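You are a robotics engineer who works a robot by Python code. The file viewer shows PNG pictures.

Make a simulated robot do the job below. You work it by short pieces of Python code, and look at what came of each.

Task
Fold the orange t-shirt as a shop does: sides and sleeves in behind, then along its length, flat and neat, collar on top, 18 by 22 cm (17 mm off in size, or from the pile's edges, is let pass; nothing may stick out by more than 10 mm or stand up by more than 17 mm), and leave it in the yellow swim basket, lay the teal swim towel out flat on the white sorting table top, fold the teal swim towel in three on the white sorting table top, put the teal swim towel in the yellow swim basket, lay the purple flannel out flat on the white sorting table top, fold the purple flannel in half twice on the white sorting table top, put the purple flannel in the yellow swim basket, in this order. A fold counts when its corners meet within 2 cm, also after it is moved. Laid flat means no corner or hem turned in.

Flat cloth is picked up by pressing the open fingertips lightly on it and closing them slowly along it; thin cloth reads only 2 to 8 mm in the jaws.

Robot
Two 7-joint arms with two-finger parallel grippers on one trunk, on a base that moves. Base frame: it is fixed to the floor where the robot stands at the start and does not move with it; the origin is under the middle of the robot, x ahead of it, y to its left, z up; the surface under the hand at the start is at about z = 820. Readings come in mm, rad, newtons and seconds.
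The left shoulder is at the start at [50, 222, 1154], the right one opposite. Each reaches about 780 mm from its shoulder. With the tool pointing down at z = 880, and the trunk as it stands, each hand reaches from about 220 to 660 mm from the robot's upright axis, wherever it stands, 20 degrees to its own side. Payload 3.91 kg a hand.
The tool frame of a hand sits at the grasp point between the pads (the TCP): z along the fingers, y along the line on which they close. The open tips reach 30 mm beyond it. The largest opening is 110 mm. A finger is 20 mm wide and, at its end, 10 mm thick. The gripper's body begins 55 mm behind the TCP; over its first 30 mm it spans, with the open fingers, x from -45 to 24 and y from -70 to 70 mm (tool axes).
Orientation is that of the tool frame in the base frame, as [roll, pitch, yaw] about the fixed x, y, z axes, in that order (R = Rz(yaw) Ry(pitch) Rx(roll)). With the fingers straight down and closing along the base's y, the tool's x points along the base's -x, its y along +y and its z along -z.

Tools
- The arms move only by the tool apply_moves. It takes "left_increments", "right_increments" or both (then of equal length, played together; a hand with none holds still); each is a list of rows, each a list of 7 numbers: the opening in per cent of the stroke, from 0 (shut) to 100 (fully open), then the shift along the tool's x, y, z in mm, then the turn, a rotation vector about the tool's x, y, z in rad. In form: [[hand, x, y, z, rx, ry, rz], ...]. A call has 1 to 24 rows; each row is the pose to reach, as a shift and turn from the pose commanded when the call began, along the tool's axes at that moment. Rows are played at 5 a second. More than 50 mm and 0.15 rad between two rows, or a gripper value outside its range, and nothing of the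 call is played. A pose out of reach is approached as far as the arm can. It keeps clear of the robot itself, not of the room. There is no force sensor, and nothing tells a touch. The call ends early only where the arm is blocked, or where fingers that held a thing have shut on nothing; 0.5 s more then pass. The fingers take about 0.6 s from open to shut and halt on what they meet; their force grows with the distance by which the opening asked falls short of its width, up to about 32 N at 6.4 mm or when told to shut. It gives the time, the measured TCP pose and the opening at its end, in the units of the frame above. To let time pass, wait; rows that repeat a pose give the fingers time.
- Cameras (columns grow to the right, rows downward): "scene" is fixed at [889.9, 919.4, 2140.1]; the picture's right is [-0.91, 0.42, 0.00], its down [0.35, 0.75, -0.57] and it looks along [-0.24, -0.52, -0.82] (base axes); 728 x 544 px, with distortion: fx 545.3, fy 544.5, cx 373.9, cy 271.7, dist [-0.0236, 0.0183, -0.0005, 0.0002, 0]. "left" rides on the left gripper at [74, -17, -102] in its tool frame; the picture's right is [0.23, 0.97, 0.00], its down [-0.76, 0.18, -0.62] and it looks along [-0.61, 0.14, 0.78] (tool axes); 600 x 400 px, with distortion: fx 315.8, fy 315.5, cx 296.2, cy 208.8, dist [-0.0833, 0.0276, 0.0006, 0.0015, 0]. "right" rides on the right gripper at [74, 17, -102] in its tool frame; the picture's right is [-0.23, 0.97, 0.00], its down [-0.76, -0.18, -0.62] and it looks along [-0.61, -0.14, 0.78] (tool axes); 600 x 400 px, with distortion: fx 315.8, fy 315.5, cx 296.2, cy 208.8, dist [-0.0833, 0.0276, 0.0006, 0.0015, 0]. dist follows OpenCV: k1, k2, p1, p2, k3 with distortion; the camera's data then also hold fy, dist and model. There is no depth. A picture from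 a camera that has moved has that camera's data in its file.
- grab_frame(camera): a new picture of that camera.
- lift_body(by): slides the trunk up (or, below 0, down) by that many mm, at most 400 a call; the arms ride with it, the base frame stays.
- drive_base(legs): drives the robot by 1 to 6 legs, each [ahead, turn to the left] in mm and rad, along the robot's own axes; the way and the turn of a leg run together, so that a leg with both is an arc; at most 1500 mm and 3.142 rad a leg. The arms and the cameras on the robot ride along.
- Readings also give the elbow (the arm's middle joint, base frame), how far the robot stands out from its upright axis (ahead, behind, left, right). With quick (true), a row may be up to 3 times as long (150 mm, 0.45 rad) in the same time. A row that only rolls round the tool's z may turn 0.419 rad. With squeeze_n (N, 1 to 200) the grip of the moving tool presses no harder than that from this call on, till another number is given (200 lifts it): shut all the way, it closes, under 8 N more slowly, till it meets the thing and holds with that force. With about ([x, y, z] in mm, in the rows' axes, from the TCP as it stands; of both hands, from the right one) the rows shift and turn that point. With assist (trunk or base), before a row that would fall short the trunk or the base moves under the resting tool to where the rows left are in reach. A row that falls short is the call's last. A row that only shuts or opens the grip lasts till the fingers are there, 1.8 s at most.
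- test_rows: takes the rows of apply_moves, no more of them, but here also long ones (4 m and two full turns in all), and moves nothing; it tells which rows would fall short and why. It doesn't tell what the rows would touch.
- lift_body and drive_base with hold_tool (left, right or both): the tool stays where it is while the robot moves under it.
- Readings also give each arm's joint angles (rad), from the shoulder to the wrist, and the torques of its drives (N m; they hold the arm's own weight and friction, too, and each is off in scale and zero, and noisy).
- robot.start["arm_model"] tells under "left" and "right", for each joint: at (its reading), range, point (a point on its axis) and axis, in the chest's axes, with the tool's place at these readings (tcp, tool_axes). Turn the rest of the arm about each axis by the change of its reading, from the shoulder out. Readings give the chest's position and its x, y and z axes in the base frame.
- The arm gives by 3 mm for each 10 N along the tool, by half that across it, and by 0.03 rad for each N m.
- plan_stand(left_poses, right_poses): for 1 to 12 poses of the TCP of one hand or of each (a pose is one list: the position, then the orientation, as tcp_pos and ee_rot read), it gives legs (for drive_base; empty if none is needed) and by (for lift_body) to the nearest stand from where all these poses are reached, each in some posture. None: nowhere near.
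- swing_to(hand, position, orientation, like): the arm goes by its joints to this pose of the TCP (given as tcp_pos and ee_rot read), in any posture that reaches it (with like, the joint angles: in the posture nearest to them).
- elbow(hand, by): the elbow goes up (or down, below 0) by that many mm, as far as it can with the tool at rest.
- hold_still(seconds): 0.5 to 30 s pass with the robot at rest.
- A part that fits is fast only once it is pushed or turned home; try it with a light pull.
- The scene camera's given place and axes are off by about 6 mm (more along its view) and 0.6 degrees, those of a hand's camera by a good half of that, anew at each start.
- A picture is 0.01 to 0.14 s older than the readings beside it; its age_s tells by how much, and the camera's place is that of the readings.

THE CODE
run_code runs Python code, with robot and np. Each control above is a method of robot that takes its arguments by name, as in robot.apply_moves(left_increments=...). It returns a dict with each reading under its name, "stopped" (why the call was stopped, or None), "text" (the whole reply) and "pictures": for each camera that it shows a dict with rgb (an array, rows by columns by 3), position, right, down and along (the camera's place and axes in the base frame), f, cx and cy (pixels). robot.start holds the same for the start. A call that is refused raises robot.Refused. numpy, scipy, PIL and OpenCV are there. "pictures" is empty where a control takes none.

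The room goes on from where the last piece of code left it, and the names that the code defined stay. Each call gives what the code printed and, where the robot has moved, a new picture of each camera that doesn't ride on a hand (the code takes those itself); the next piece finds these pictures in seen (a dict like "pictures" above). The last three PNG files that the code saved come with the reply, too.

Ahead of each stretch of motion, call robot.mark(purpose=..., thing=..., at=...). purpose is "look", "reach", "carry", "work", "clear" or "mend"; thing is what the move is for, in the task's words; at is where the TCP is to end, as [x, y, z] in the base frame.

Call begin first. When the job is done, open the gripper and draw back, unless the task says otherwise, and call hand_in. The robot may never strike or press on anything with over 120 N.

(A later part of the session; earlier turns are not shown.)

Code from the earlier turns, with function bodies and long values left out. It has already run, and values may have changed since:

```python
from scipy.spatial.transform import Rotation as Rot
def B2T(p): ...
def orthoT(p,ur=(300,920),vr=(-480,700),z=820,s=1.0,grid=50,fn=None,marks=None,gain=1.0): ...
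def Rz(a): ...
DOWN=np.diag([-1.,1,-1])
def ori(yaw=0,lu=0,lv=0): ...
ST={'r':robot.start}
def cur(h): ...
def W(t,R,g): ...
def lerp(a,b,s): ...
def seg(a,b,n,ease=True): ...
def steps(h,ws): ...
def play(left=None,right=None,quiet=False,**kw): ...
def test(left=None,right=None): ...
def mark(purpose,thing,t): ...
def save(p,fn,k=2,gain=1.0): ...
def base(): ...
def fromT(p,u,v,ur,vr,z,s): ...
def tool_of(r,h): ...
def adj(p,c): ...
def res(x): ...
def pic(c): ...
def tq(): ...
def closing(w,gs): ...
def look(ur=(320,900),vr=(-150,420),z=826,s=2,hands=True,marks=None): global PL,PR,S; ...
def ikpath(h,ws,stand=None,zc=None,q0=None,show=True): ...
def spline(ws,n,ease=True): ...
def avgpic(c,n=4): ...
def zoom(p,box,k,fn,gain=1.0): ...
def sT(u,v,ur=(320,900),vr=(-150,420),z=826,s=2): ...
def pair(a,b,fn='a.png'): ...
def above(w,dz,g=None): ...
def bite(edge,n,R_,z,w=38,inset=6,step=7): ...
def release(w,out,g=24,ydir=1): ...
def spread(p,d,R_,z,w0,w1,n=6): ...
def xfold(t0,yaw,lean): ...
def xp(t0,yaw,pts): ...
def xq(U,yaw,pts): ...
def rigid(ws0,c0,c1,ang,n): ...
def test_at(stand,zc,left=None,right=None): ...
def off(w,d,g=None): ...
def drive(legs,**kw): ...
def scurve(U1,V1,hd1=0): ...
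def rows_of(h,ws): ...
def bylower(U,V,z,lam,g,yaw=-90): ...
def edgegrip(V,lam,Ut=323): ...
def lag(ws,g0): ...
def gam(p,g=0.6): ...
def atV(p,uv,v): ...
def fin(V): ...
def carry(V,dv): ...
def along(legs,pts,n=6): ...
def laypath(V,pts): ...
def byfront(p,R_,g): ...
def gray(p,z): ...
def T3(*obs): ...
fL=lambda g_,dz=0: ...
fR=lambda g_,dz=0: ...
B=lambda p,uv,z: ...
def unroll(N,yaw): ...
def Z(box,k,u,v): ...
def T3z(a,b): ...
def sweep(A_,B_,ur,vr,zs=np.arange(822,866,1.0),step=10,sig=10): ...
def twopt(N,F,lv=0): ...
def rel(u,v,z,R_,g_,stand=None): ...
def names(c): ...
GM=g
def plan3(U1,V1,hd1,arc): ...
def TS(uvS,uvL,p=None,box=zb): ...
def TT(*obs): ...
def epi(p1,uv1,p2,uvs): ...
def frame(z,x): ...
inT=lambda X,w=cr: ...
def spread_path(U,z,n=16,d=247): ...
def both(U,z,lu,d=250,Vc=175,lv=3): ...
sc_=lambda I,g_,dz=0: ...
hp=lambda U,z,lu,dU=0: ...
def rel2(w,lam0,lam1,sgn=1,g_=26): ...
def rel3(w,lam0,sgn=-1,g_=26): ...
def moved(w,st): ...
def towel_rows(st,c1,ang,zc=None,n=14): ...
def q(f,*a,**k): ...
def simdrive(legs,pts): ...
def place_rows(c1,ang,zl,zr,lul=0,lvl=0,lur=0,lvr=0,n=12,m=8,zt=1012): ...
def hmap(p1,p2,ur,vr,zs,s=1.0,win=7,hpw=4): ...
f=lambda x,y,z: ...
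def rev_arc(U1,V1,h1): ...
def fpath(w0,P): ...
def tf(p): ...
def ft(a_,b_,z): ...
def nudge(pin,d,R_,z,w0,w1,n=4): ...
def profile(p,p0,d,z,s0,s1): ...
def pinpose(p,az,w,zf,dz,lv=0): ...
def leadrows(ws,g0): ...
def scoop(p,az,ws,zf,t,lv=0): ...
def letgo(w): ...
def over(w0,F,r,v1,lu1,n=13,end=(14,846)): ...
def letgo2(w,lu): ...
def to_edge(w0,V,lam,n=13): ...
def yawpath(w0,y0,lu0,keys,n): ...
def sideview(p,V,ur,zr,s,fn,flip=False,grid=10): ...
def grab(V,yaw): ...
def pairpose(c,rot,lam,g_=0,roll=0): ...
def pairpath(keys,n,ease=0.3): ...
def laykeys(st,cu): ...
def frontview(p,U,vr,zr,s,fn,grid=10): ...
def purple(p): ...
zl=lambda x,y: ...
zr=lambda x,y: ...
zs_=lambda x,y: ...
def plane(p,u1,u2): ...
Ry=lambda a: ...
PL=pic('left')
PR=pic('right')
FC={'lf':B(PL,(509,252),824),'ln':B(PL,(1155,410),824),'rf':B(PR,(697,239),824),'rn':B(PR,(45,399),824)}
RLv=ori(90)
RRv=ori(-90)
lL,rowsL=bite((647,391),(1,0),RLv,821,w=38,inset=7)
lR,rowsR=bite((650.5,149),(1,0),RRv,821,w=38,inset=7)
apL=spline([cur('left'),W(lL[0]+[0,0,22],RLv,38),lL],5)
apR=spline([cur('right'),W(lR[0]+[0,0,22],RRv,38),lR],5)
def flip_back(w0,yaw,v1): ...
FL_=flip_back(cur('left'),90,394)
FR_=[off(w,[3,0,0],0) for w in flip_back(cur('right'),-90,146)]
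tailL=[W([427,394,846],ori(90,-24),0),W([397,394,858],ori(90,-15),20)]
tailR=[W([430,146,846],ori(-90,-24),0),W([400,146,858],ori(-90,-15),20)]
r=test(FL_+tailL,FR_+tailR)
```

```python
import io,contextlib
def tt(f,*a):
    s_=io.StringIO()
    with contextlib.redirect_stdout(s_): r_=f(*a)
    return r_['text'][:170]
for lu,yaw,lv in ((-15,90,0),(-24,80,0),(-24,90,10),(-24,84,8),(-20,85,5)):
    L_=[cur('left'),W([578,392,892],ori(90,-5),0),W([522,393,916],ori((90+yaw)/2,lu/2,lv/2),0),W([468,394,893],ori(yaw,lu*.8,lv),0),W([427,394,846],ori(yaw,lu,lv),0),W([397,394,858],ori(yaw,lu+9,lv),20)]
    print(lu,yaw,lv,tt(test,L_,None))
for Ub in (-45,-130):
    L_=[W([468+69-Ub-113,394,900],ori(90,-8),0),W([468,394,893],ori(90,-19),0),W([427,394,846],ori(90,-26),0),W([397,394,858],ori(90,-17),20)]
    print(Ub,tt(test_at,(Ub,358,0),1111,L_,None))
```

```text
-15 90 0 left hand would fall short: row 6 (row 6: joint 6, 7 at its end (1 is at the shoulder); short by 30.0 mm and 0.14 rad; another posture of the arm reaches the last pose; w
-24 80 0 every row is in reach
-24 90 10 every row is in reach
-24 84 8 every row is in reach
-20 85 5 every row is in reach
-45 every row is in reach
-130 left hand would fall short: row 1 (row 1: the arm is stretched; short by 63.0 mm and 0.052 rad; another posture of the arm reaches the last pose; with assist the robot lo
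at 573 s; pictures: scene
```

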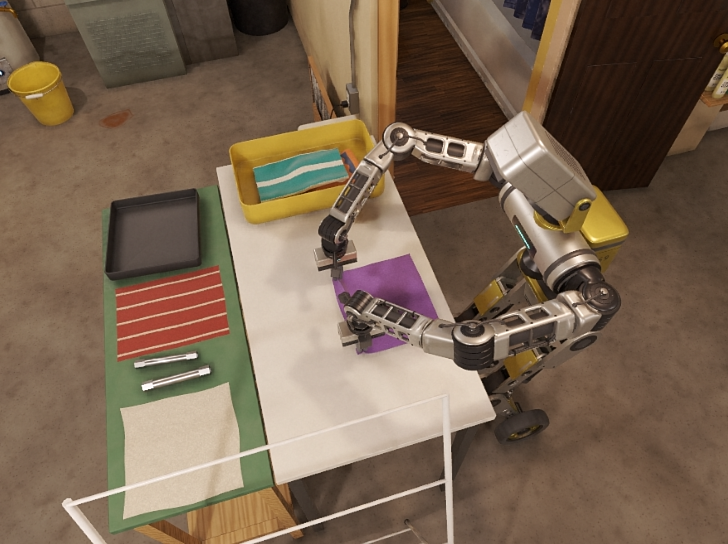

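```python
def flip_back(w0,yaw,v1,dy=0,lv=0):
    u0=w0[0][0]; v0=w0[0][1]
    ks=[(u0-8,850,-3,0.1),(578,892,-7,0.3),(522,916,-13,0.55),(468,893,-19,0.8),(440,862,-22,1.0)]
    return spline([w0]+[W([u,v0+(v1-v0)*f,z],ori(yaw+dy*f,lu,lv*f),0) for u,z,lu,f in ks],12)
FL_=flip_back(cur('left'),90,393.5,-3,9); FR_=[off(w,[3,0,0],0) for w in flip_back(cur('right'),-90,146)]
tailL=[W([427,394,846],ori(87,-24,9),0),W([397,394,858],ori(85,-15,9),20)]
print(steps('left',FL_),steps('right',FR_))
r=test(FL_+tailL,FR_+tailR)
if 'every row' in r['text']:
    mark('work','purple flannel',[428,270,846])
    r=play(FL_,FR_)
    look(ur=(320,720),vr=(80,470),z=825,s=2.5)
```

```text
(np.float64(27.67437792921371), 0.04527168984593252) (np.float64(27.373484415604064), 0.04213117729807844)
every row is in reach
left tip [439.  392.8 862.1] err [-1.  -0.7  0.1] rot err 0.007 w 4.1 q [ 0.96  0.46 -1.18  2.26  0.79 -1.8   3.01] elbow [350. 696. 959.]
right tip [441.6 146.9 863.8] err [-1.4  0.9  1.8] rot err 0.011 w 4.1 q [ 1.95  1.06 -2.18  2.43 -2.07  1.18 -0.1 ] elbow [ 273. -116. 1159.]
t 576.7 chest [  71.  359. 1110.] stopped None
at 577 s; pictures: scene, b.png, c.png, a.png
```

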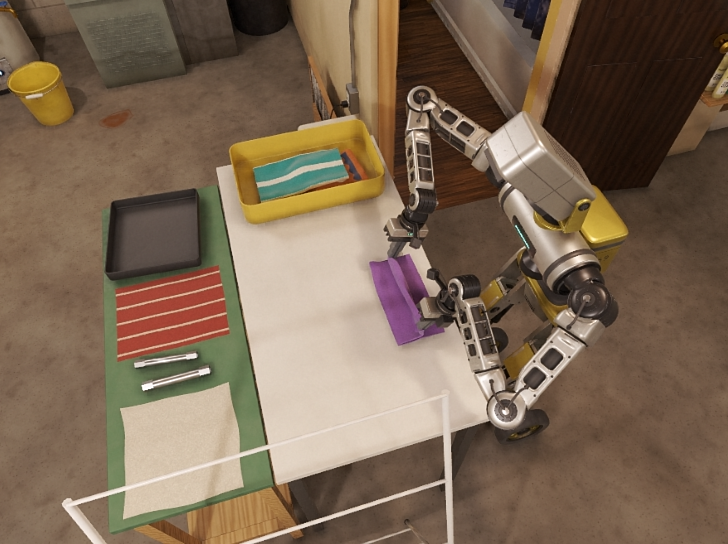

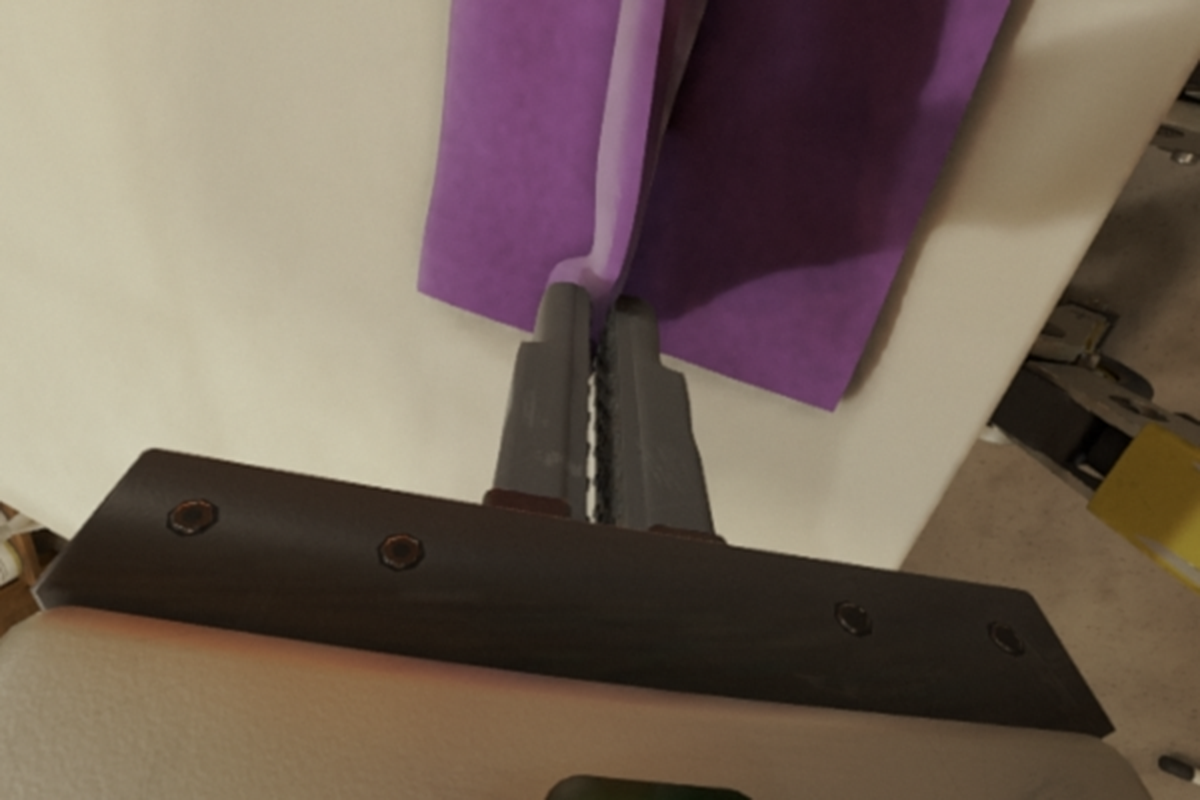

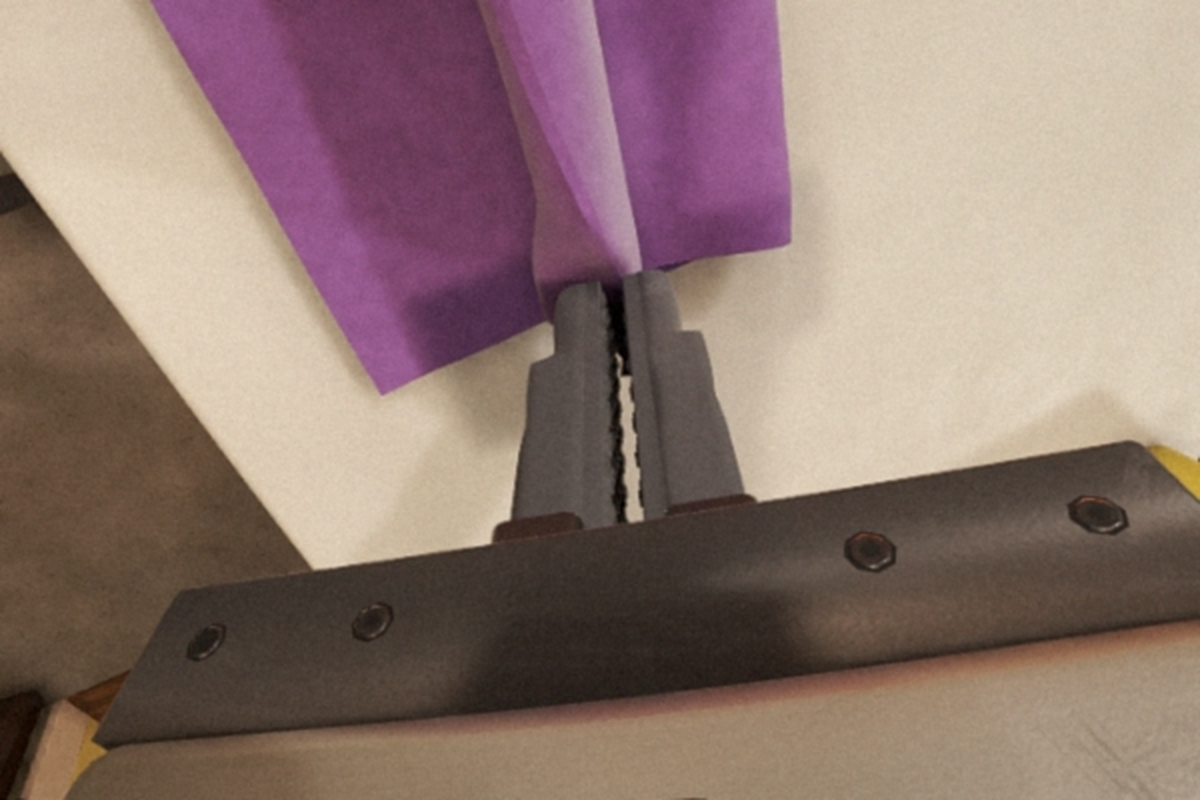

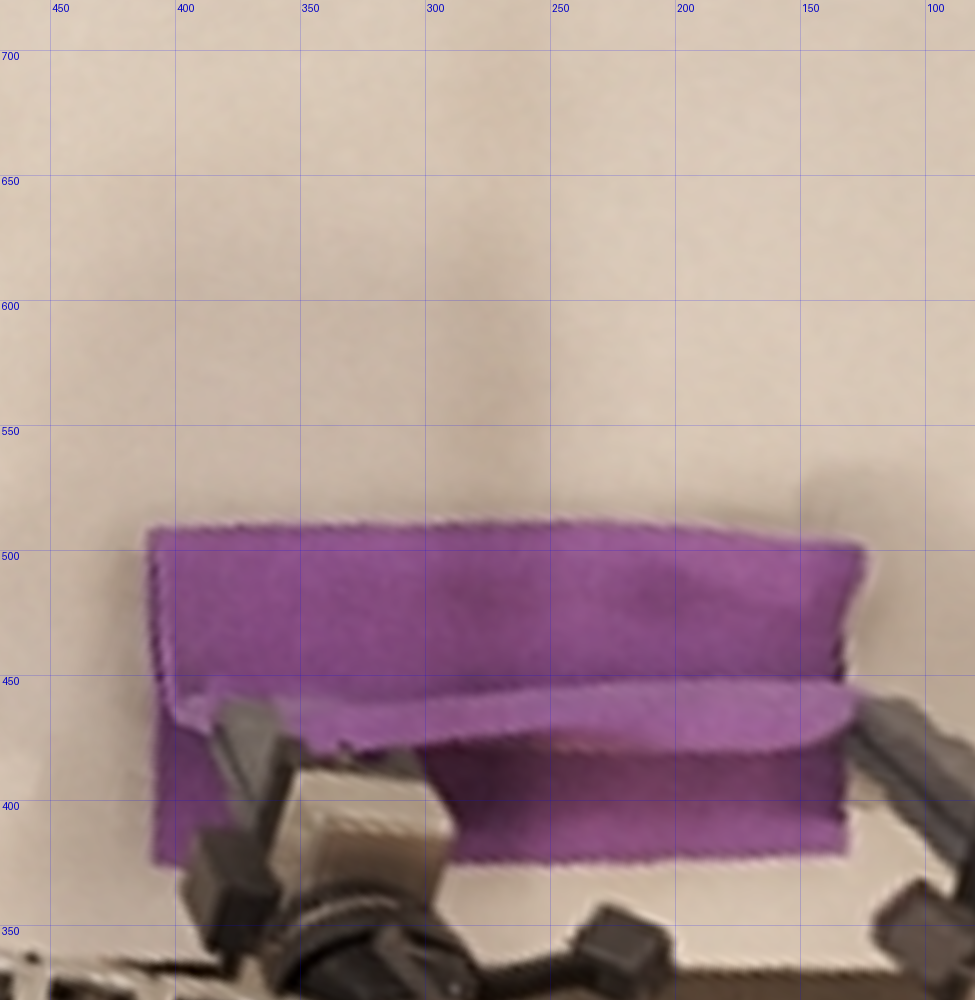

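```python
cl=B(PL,(833,410),824); cr=B(PR,(384,394),824); print(cl,cr,B(PL,(419,290),832),B(PR,(790,243),836))
def letgo_back(t,yaw,lu,lv):
    t=np.array(t,float)
    return [W(t+[-1,0,2],ori(yaw,lu,lv),14),W(t+[-8,0,4],ori(yaw,lu,lv),20),W(t+[-20,0,5],ori(yaw,lu+4,lv),20),W(t+[-30,0,11],ori(yaw,lu+9,lv),20),W(t+[-31,0,29],ori(yaw,lu+14,lv),20),W(t+[-16,0,48],ori(yaw,lu+19,lv*0.6),22),W(t+[6,0,58],ori(yaw,0,lv*0.3),26)]
tL=[cl[0]+50,393.5,846]; tR=[cr[0]+50,146.5,846]
a=cur('left'); b=cur('right')
dL=seg(a,W(tL,ori(82,-24,9),0),2) if False else [lerp(a,W(tL,ori(82,-24,9),0),f_) for f_ in (0.55,1)]
dR=[lerp(b,W(tR,ori(-90,-24),0),f_) for f_ in (0.55,1)]
gL=letgo_back(tL,81,-24,9); gR=letgo_back(tR,-90,-24,0)
print(steps('left',dL+gL),steps('right',dR+gR))
r=test(dL+gL,dR+gR)
_=ikpath('left',dL+gL)
```

```text
[374.5 409.9 824. ] [381.  129.2 824. ] [508.  413.1 832. ] [510.5 130.6 836. ]
(np.float64(26.68317760249277), 0.10752976990964488) (np.float64(26.611619736624835), 0.08726646259971654)
every row is in reach
   left [431. 394. 853.] [ 0.95  0.47 -1.23  2.29  0.73 -1.79  2.99] 0.0 [347. 699. 956.]
   left [424. 394. 846.] [ 0.94  0.48 -1.27  2.31  0.69 -1.78  2.98] 0.0 [344. 701. 953.]
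   left [424. 394. 848.] [ 0.94  0.48 -1.27  2.32  0.7  -1.78  2.97] 0.0 [346. 700. 955.]
   left [416. 394. 850.] [ 0.94  0.47 -1.27  2.34  0.7  -1.8   2.98] 0.0 [346. 699. 954.]
   left [404. 394. 851.] [ 0.94  0.46 -1.24  2.34  0.78 -1.83  2.99] 0.0 [346. 697. 953.]
   left [394. 394. 857.] [ 0.94  0.45 -1.18  2.33  0.9  -1.86  2.99] 0.0 [349. 693. 954.]
   left [394. 394. 875.] [ 0.98  0.42 -1.1   2.28  1.06 -1.9   2.99] 0.0 [357. 687. 962.]
   left [408. 394. 894.] [ 1.05  0.36 -1.06  2.14  1.19 -1.98  2.95] 0.0 [373. 669. 978.]
   left [430. 394. 904.] [ 1.12  0.32 -1.05  1.97  1.29 -2.01  2.88] 0.0 [385. 658. 995.]
at 581 s; pictures: scene
```

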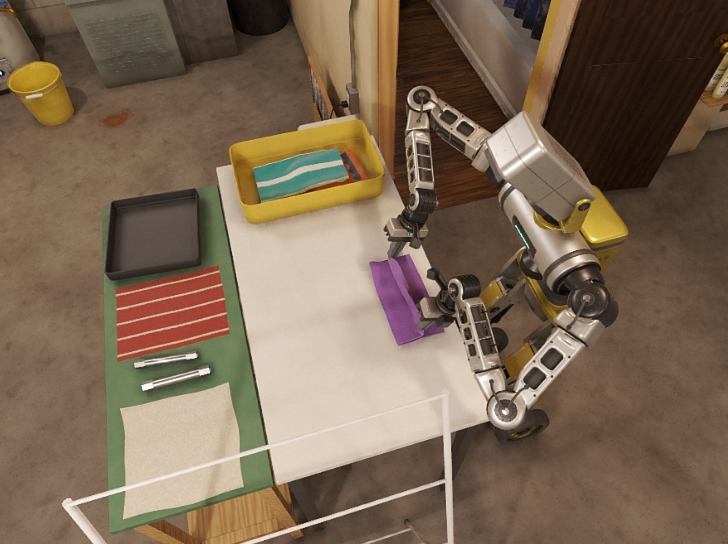

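```python
gL[-2]=W(gL[-2][0],ori(76,-6,6),22); gL[-1]=W(gL[-1][0],ori(69,-2,4),26)
print(steps('left',dL+gL))
r=play(dL,dR,quiet=True)
mark('clear','purple flannel',(gL[-1][0]+gR[-1][0])/2)
r=play(gL,gR)
look(ur=(320,620),vr=(80,470),z=828,s=2.5)
```

```text
(np.float64(26.18993499406204), 0.14340059037947317)
left tip [429.3 393.4 904.4] err [-1.2 -0.1  0.4] rot err 0.005 w 26.3 q [ 1.27  0.41 -1.21  2.01  1.38 -1.83  2.72] elbow [ 391.  682. 1034.]
right tip [436.3 146.2 904.8] err [-0.7 -0.3  0.8] rot err 0.003 w 25.9 q [ 1.98  0.97 -2.    2.14 -1.42  1.38 -0.46] elbow [ 292.  -99. 1177.]
t 587.0 chest [  71.  359. 1111.] stopped None
at 587 s; pictures: scene, b.png, c.png, a.png
```

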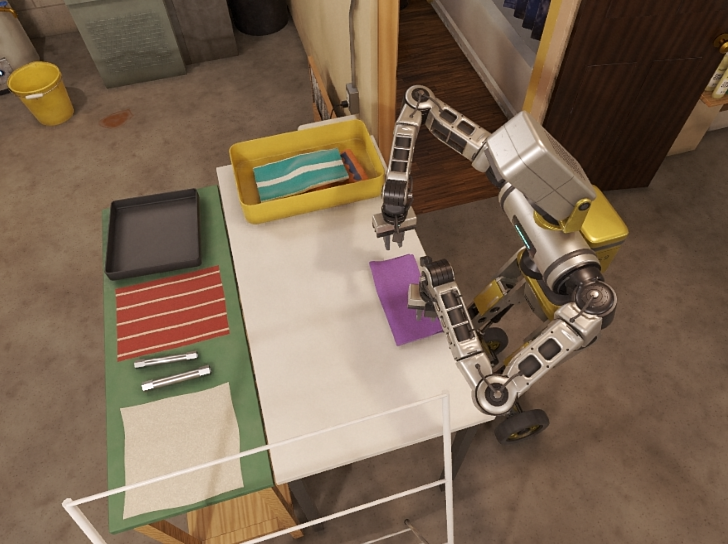

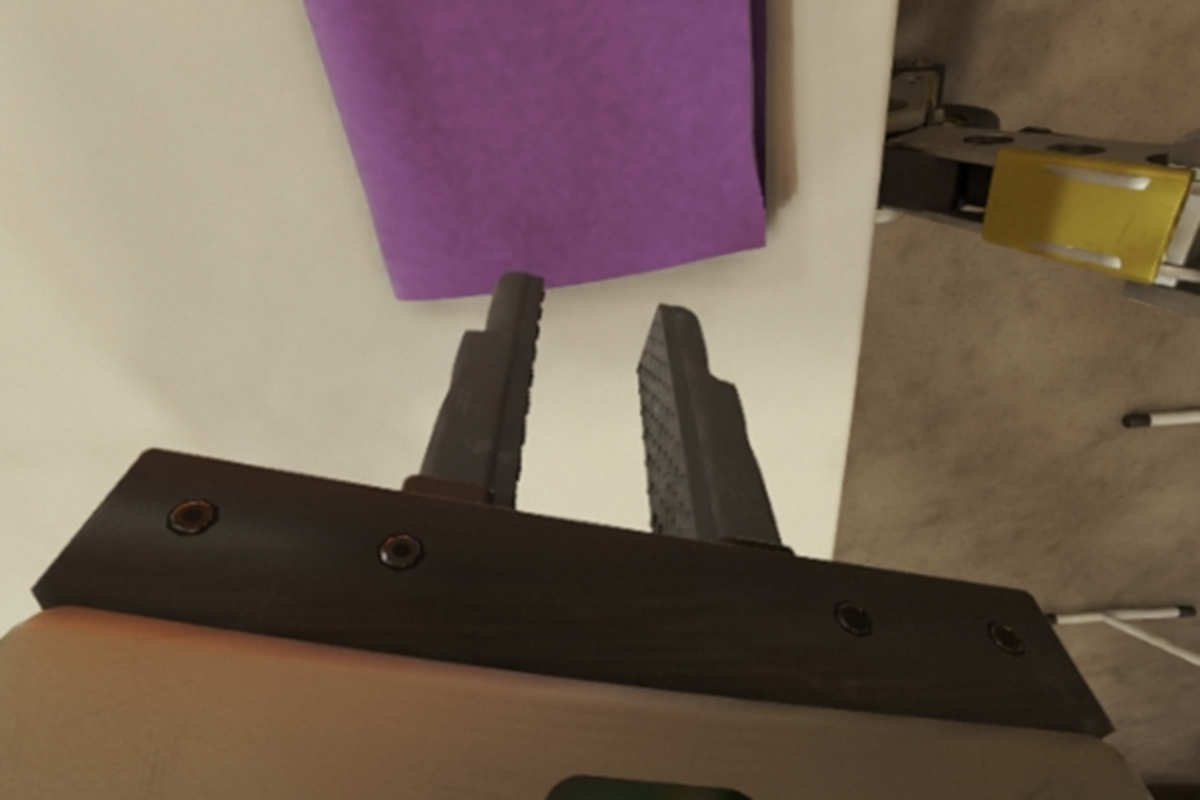

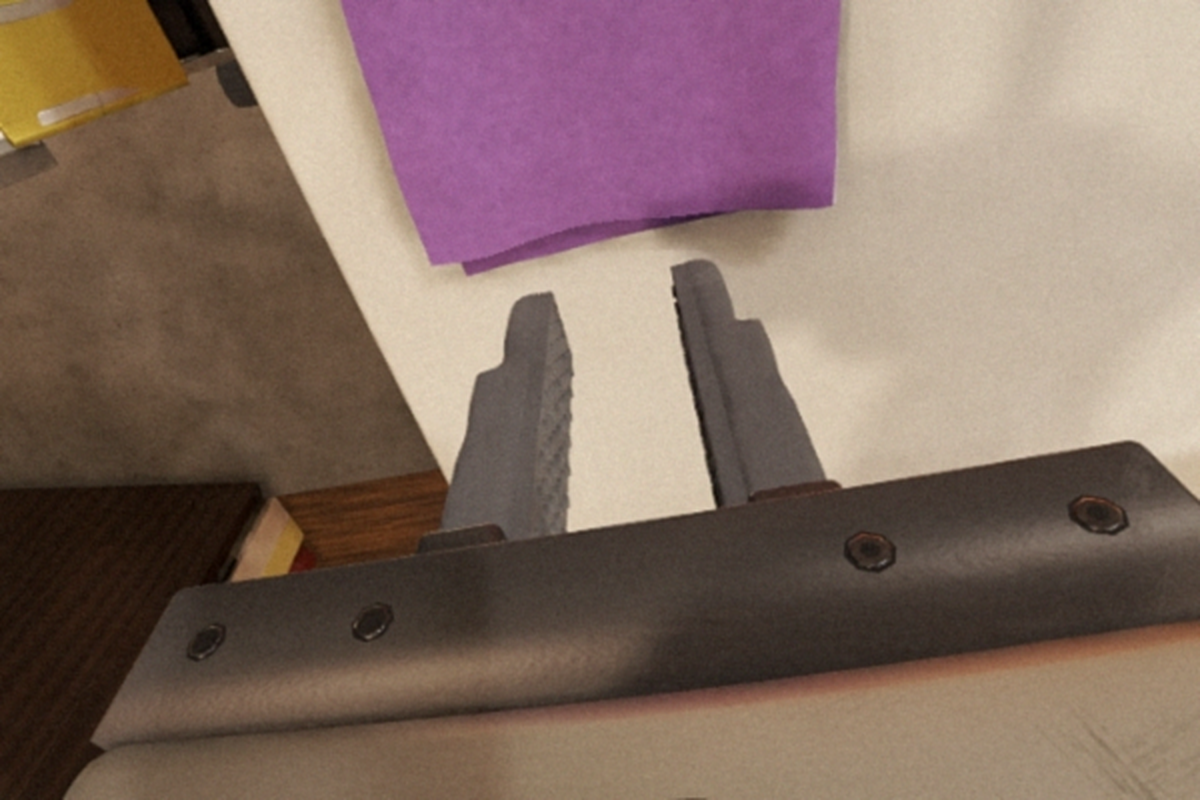

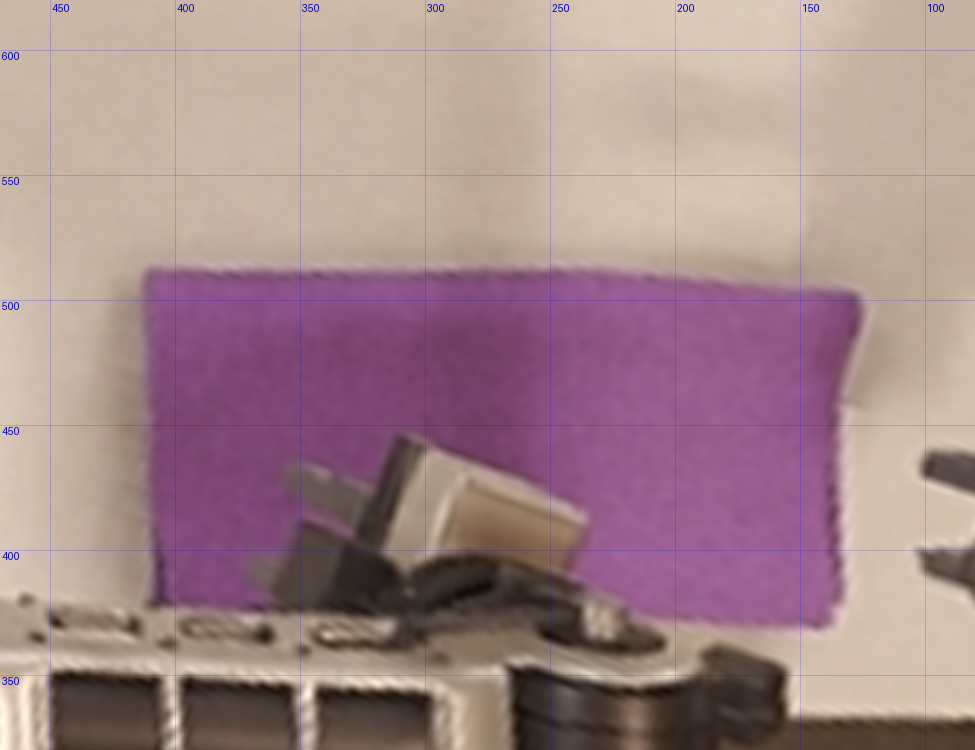

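```python
PLa=avgpic('left',5); PRa=avgpic('right',5); Sa=avgpic('scene',5)
orthoT(GM(PLa,0.7),ur=(350,530),vr=(320,430),z=828,s=5,grid=10,fn='b.png')
orthoT(GM(PRa,0.7),ur=(350,530),vr=(110,220),z=828,s=5,grid=10,fn='c.png')
print('right top',B(PRa,(431,264),827),'bottom',B(PRa,(468,275),824),'fold',B(PRa,(833,205),836))
print('left top',B(PLa,(765,246),828),'fold',B(PLa,(398,299),832))
orthoT(GM(Sa,0.8),ur=(350,530),vr=(110,430),z=828,s=4,grid=20,fn='a.png')
```

```text
right top [370.1 138.3 827. ] bottom [380.6 129.8 824. ] fold [507.8 131.5 836. ]
left top [374.7 407.4 828. ] fold [508.1 410.1 832. ]
at 587 s; pictures: b.png, c.png, a.png
```

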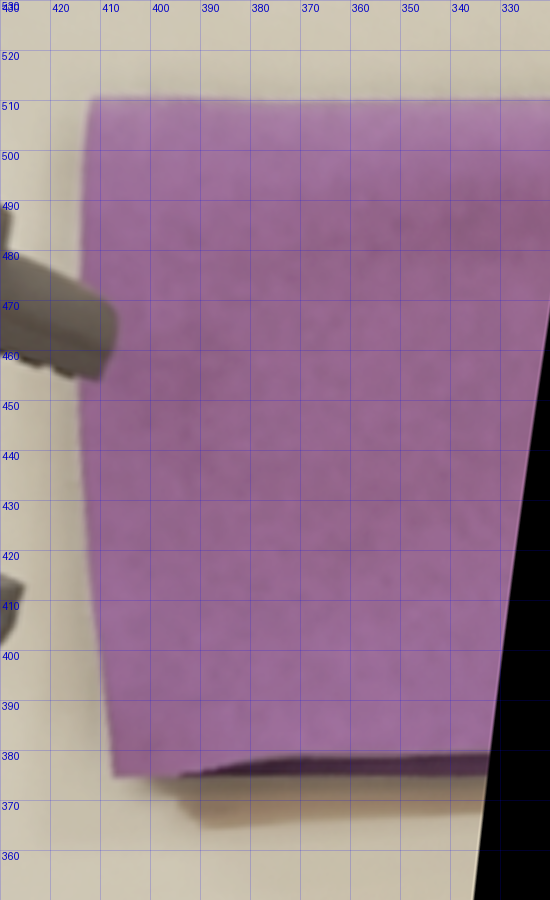

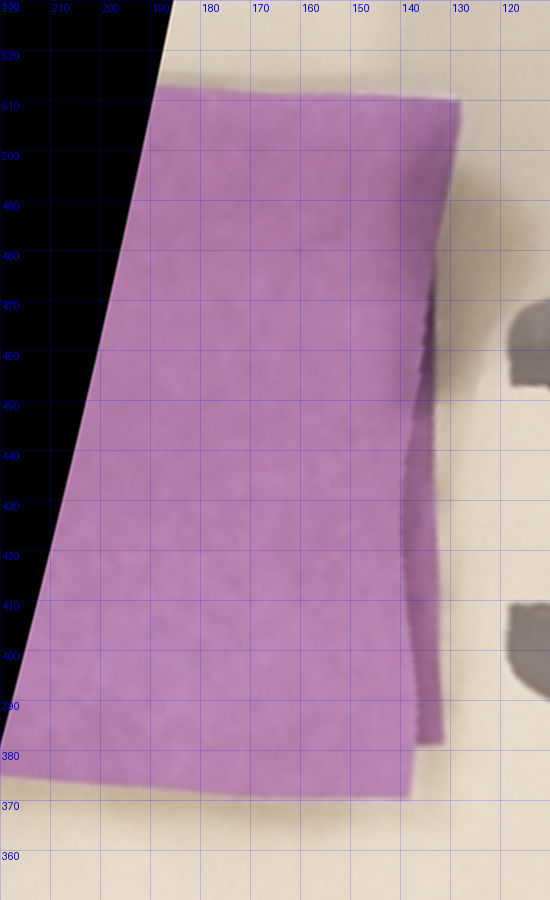

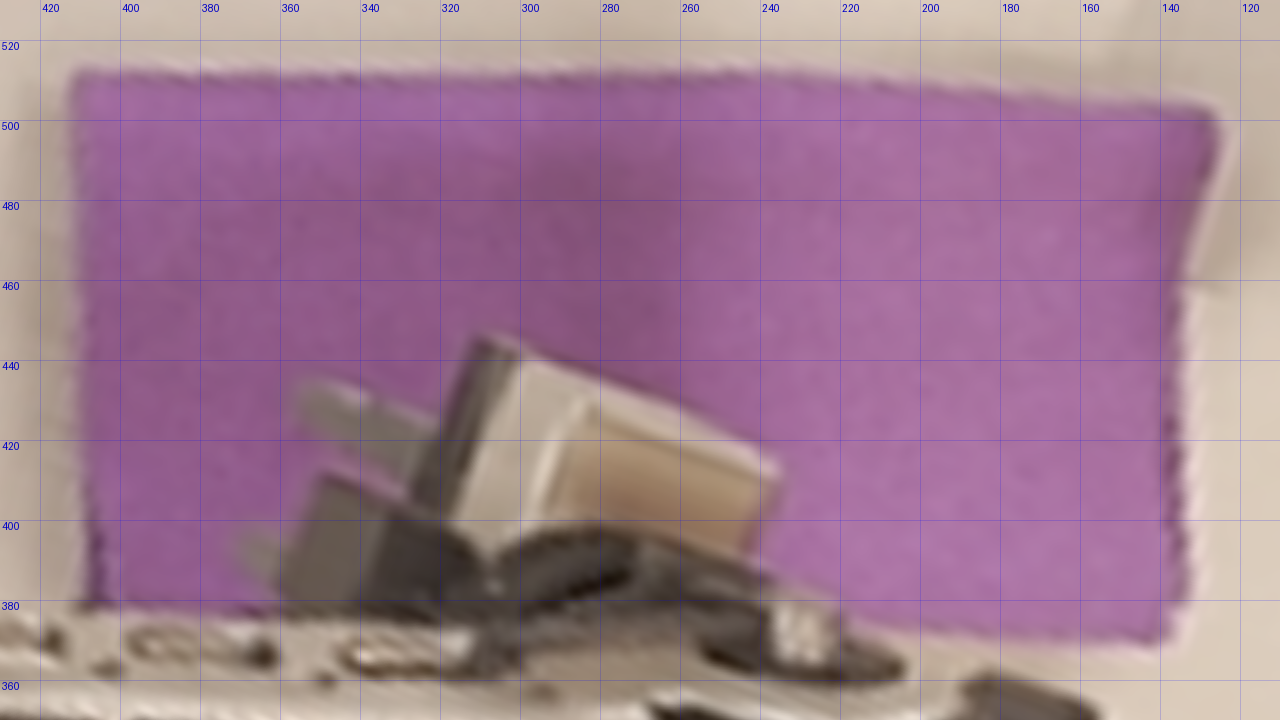

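```python
print('edge',B(PLa,(893,20),820),B(PLa,(838,530),820),B(PRa,(215,10),820),B(PRa,(440,462),820))
Rx=lambda a: Rot.from_rotvec([np.radians(a),0,0]).as_matrix()
def oriX(yaw,lu,lv): return Ry(lu)@Rx(-lv)@Rz(np.radians(yaw))@DOWN
def bylow2(U,V,z,lam,g,yaw,lv):
    R_=oriX(yaw,-lam,lv); y=R_[:,1]*np.sign(R_[2,1]); return W(np.array([U,V,z])+y*g/2,R_,g)
Vc=310
for Ub in (-140,-100):
  for lvl,lvr,yr in ((12,-14,-90),(14,-16,-90),(8,-10,90)):
    L_=[W([450,420,930],ori(-90,-10),60) if False else rel(420,110,930,ori(-90,-10),60,stand=(Ub,358,0)),bylow2(280,Vc+50,830,46,60,-90,lvl),bylow2(328,Vc+50,826,46,9,-90,lvl),W([340,Vc+50,910],oriX(-90,-30,lvl),0)]
    R_=[rel(420,-220,930,ori(-90 if yr<0 else 0,-10),60,stand=(Ub,358,0)),bylow2(280,Vc-50,830,46,60,yr,lvr),bylow2(328,Vc-50,826,46,9,yr,lvr),W([340,Vc-50,910],oriX(yr,-30,lvr),0)]
    L_=[rel(360,35,930,ori(0),60,stand=(Ub,358,0))]+L_; R_=[R_[0]]+R_
    print(Ub,lvl,lvr,yr,tt(test_at,(Ub,358,0),1111,L_,R_))
```

```text
edge [335.  342.5 820. ] [335.  557.4 820. ] [334.8 228.9 820. ] [333.8  41.7 820. ]
-140 12 -14 -90 every row is in reach
-140 14 -16 -90 every row is in reach
-140 8 -10 90 every row is in reach
-100 12 -14 -90 right hand would fall short: row 4 (row 4: joint 5 at its end (1 is at the shoulder); short by 33.0 mm and 0.0 rad; another posture of the arm reaches the last pose; with
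-100 14 -16 -90 right hand would fall short: row 4 (row 4: joint 5 at its end (1 is at the shoulder); short by 38.0 mm and 0.017 rad; another posture of the arm reaches the last pose; wi
-100 8 -10 90 every row is in reach
at 587 s; pictures: scene
```

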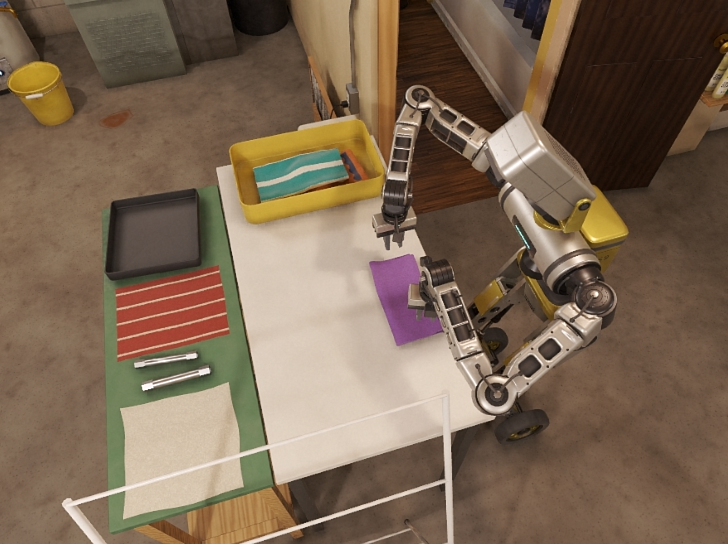

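```python
c0=np.array([440,270.5,825.3]); c1=np.array([448,312.5,825.3])
a=cur('left'); b=cur('right')
apL=spline([a,W([436,335,895],ori(35),65),W([440,276,858],ori(4),98),W(c0,ori(0),100)],13)
apR=spline([b,W([470,60,935],ori(-90,-8),40)],7)
(rotL,)=rigid([apL[-1]],c0,c1,-90,15)
upL=[off(rotL[-1],[0,0,12],100),off(rotL[-1],[0,0,40],90),off(rotL[-1],[0,0,72],75)]
print(steps('left',apL+rotL+upL),steps('right',apR))
r=test(apL+rotL[1::2]+upL,apR)
```

```text
(np.float64(32.0), 0.1285090235303341) (np.float64(17.192858562140827), 0.024952043640277727)
every row is in reach
at 587 s; pictures: scene
```

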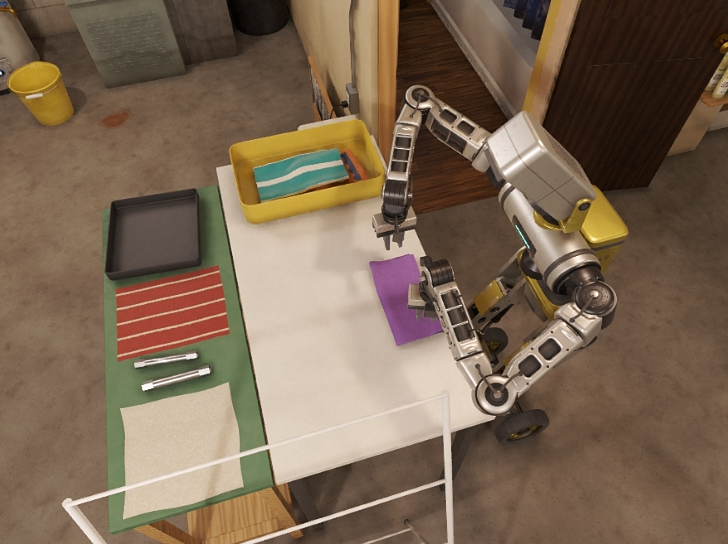

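```python
mark('reach','purple flannel',c0)
r=play(apL,apR)
PL=pic('left'); save(GM(PL,0.8),'b.png')
```

```text
left tip [439.5 269.8 827.1] err [-0.5 -0.7  1.8] rot err 0.004 w 98.0 q [ 1.32 -0.01 -1.52  1.53  1.32 -1.62  1.53] elbow [ 409.  557. 1038.]
right tip [468.9  59.3 935.4] err [-1.1 -0.7  0.4] rot err 0.003 w 39.6 q [ 2.06  1.23 -1.98  2.09 -1.51  1.45 -0.74] elbow [ 227. -138. 1158.]
t 590.5 chest [  71.  359. 1110.] stopped None
at 590 s; pictures: scene, b.png
```

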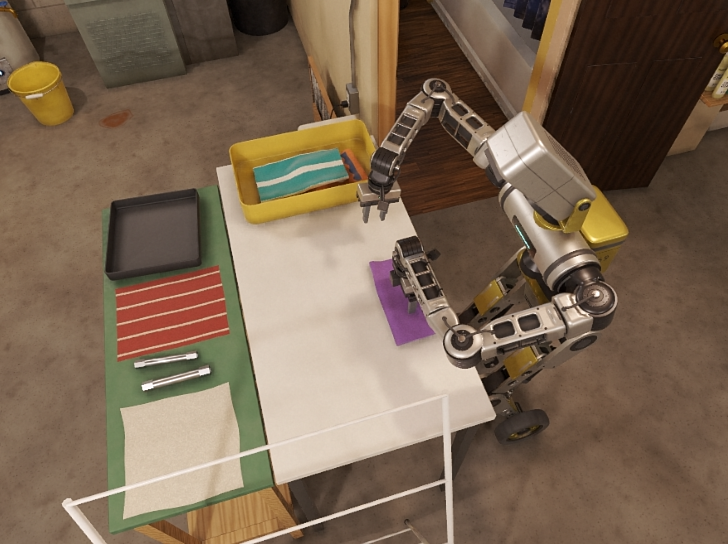

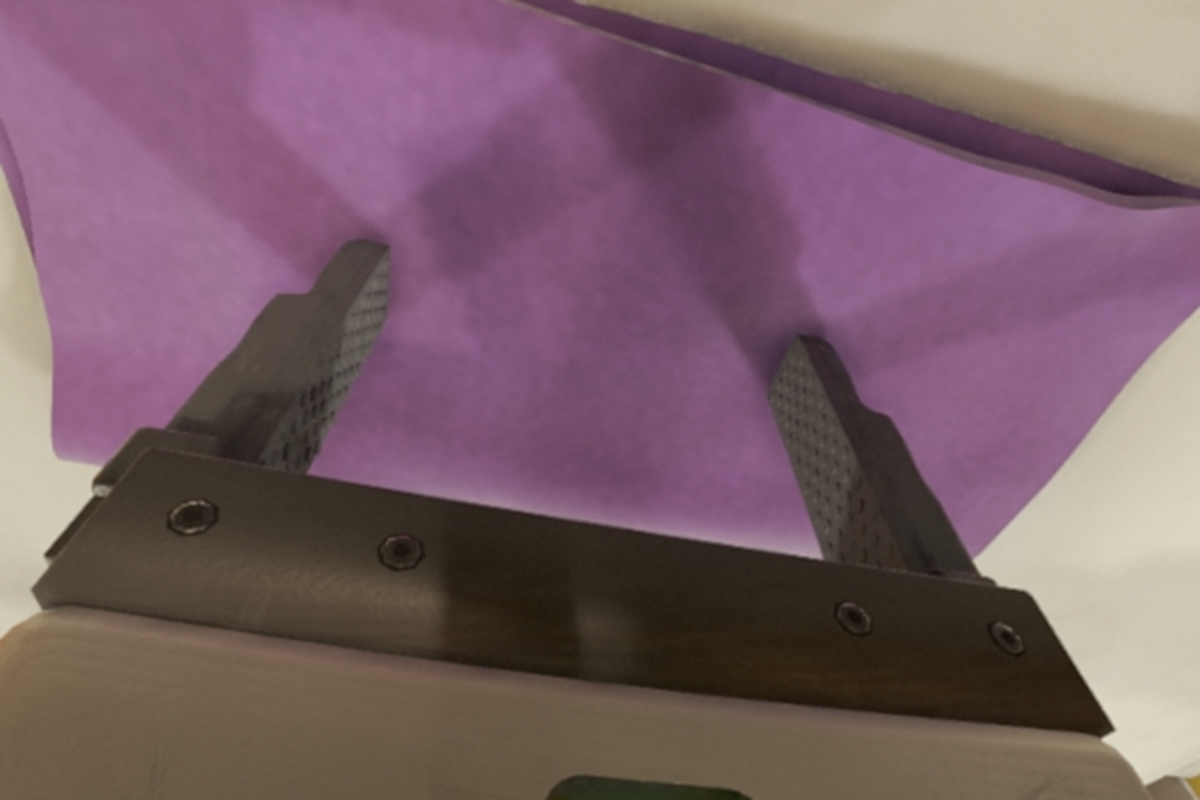

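```python
rotL2=[off(w,[0,0,-0.8]) for w in rotL]
mark('work','purple flannel',c1)
r=play(rotL2,None)
S=pic('scene'); orthoT(GM(S,0.9),ur=(280,620),vr=(150,450),z=828,s=3,grid=20,fn='a.png')
PL=pic('left'); save(GM(PL,0.8),'b.png')
```

```text
left tip [447.4 311.9 826.8] err [-0.6 -0.6  2.3] rot err 0.007 w 100.3 q [ 1.4   0.13 -1.6   1.65  1.4  -1.53 -0.04] elbow [ 414.  600. 1060.]
right tip [468.8  59.3 935.7] err [-1.2 -0.7  0.7] rot err 0.003 w 39.6 q [ 2.06  1.23 -1.98  2.09 -1.51  1.45 -0.74] elbow [ 227. -138. 1158.]
t 593.8 chest [  71.  359. 1111.] stopped None
at 594 s; pictures: scene, a.png, b.png
```

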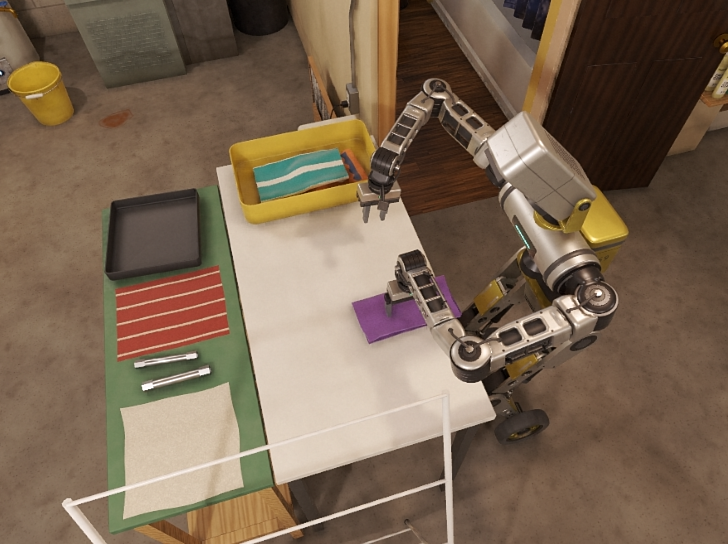

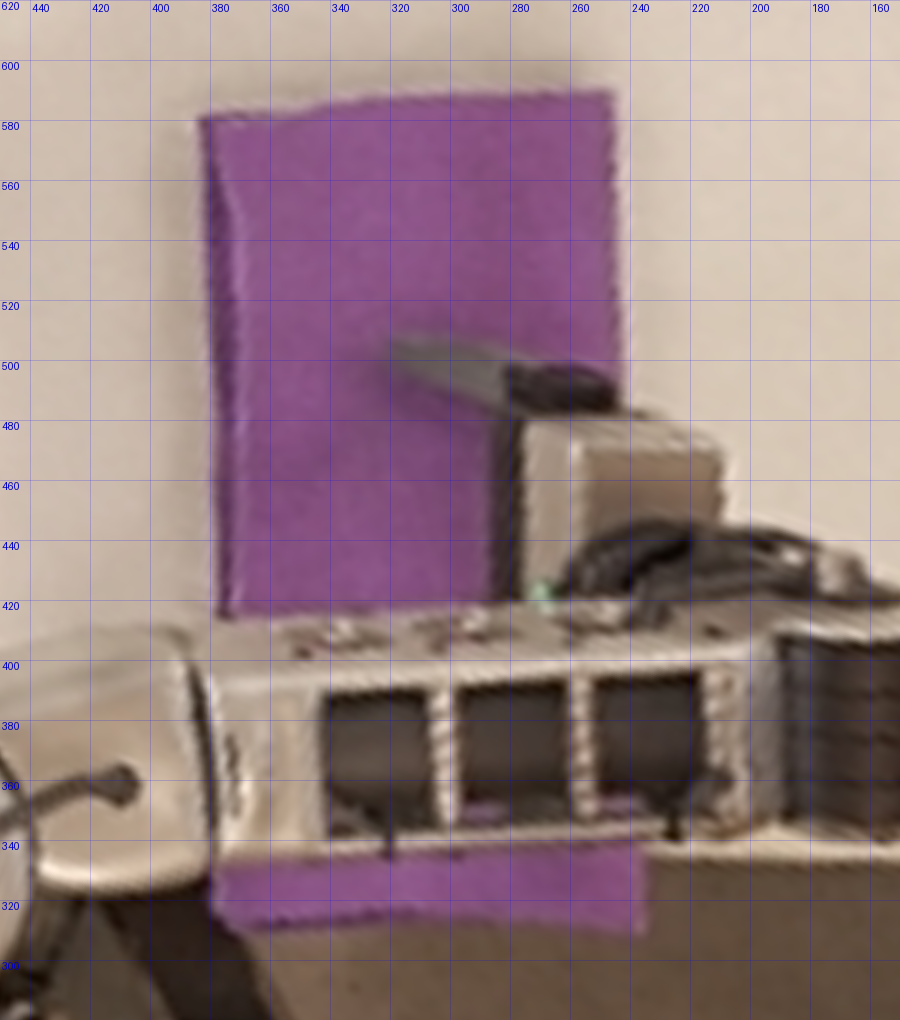

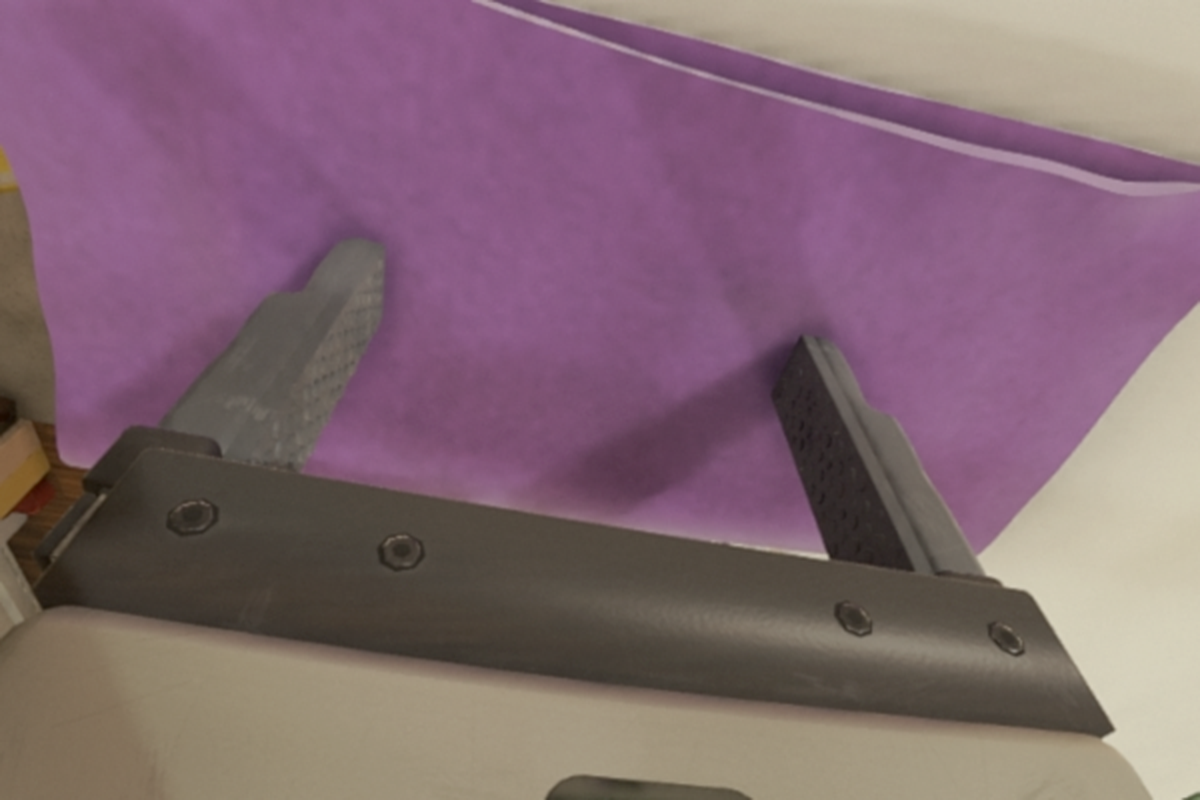

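```python
w=cur('left')
adjL=[W(w[0]+[-3,0,0],ori(-91),100),W(w[0]+[-6,0,0],ori(-91.8),100)]
e_=adjL[-1]; upL=[off(e_,[0,0,14],100),W(e_[0]+[4,8,42],ori(-91,-3),90),W(e_[0]+[18,28,75],ori(-90,-9,2),78),W(e_[0]+[34,48,95],ori(-90,-14,5),66)]
b=cur('right'); mvR=[b,b]+spline([b,W([480,150,930],ori(-90,-14,-4),60)],4)
print(steps('left',adjL+upL),steps('right',mvR))
r=test(adjL+upL,mvR)
if 'every row' in r['text']:
    r=play(adjL+upL,mvR)
    mark('reach','purple flannel',[330,310,830])
    r=drive([[-140-base()[0],np.radians(-base()[2])]])
    a=cur('left'); b=cur('right')
    pL=bylow2(280,360,822,46,66,-90,12); pR=bylow2(280,260,822,46,66,-90,-14)
    aL=spline([a,pL],8); aR=spline([b,pR],8)
    print(steps('left',aL),steps('right',aR)); r=test(aL,aR)
    if 'every row' in r['text']:
        r=play(aL,aR)
        look(ur=(280,620),vr=(150,450),z=828,s=3)
```

```text
(np.float64(40.340806596548255), 0.11189550532815223) (np.float64(26.21683514005015), 0.03731988343578892)
every row is in reach
left tip [474.9 360.7 920. ] err [-1.1  0.2  0.5] rot err 0.004 w 65.9 q [ 1.57  0.36 -1.5   1.95  1.35 -1.55  0.01] elbow [ 406.  668. 1112.]
right tip [479.6 149.9 930. ] err [-0.4 -0.1 -0. ] rot err 0.004 w 60.3 q [ 2.01  1.03 -1.96  2.18 -1.58  1.27 -0.44] elbow [ 277. -109. 1176.]
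t 595.5 chest [  71.  359. 1111.] stopped None
base [-1.356e+02  3.613e+02 -1.000e-01] None
(np.float64(13.416695719188667), 0.08847645635009979) (np.float64(22.05558630934751), 0.09045068594716435)
every row is in reach
left tip [303.5 359.6 845.6] err [ 0.6 -0.4 -0.1] rot err 0.005 w 65.9 q [ 1.38  0.42 -1.82  2.13  0.41 -1.38  0.26] elbow [ 184.  686. 1052.]
right tip [303.7 260.1 845.2] err [ 0.7  0.1 -0.6] rot err 0.003 w 66.2 q [ 1.55  0.79 -2.04  2.3  -2.82  1.1   0.28] elbow [ 133.  -63. 1097.]
t 600.1 chest [-139.  358. 1111.] stopped None
at 600 s; pictures: scene, b.png, c.png, a.png
```

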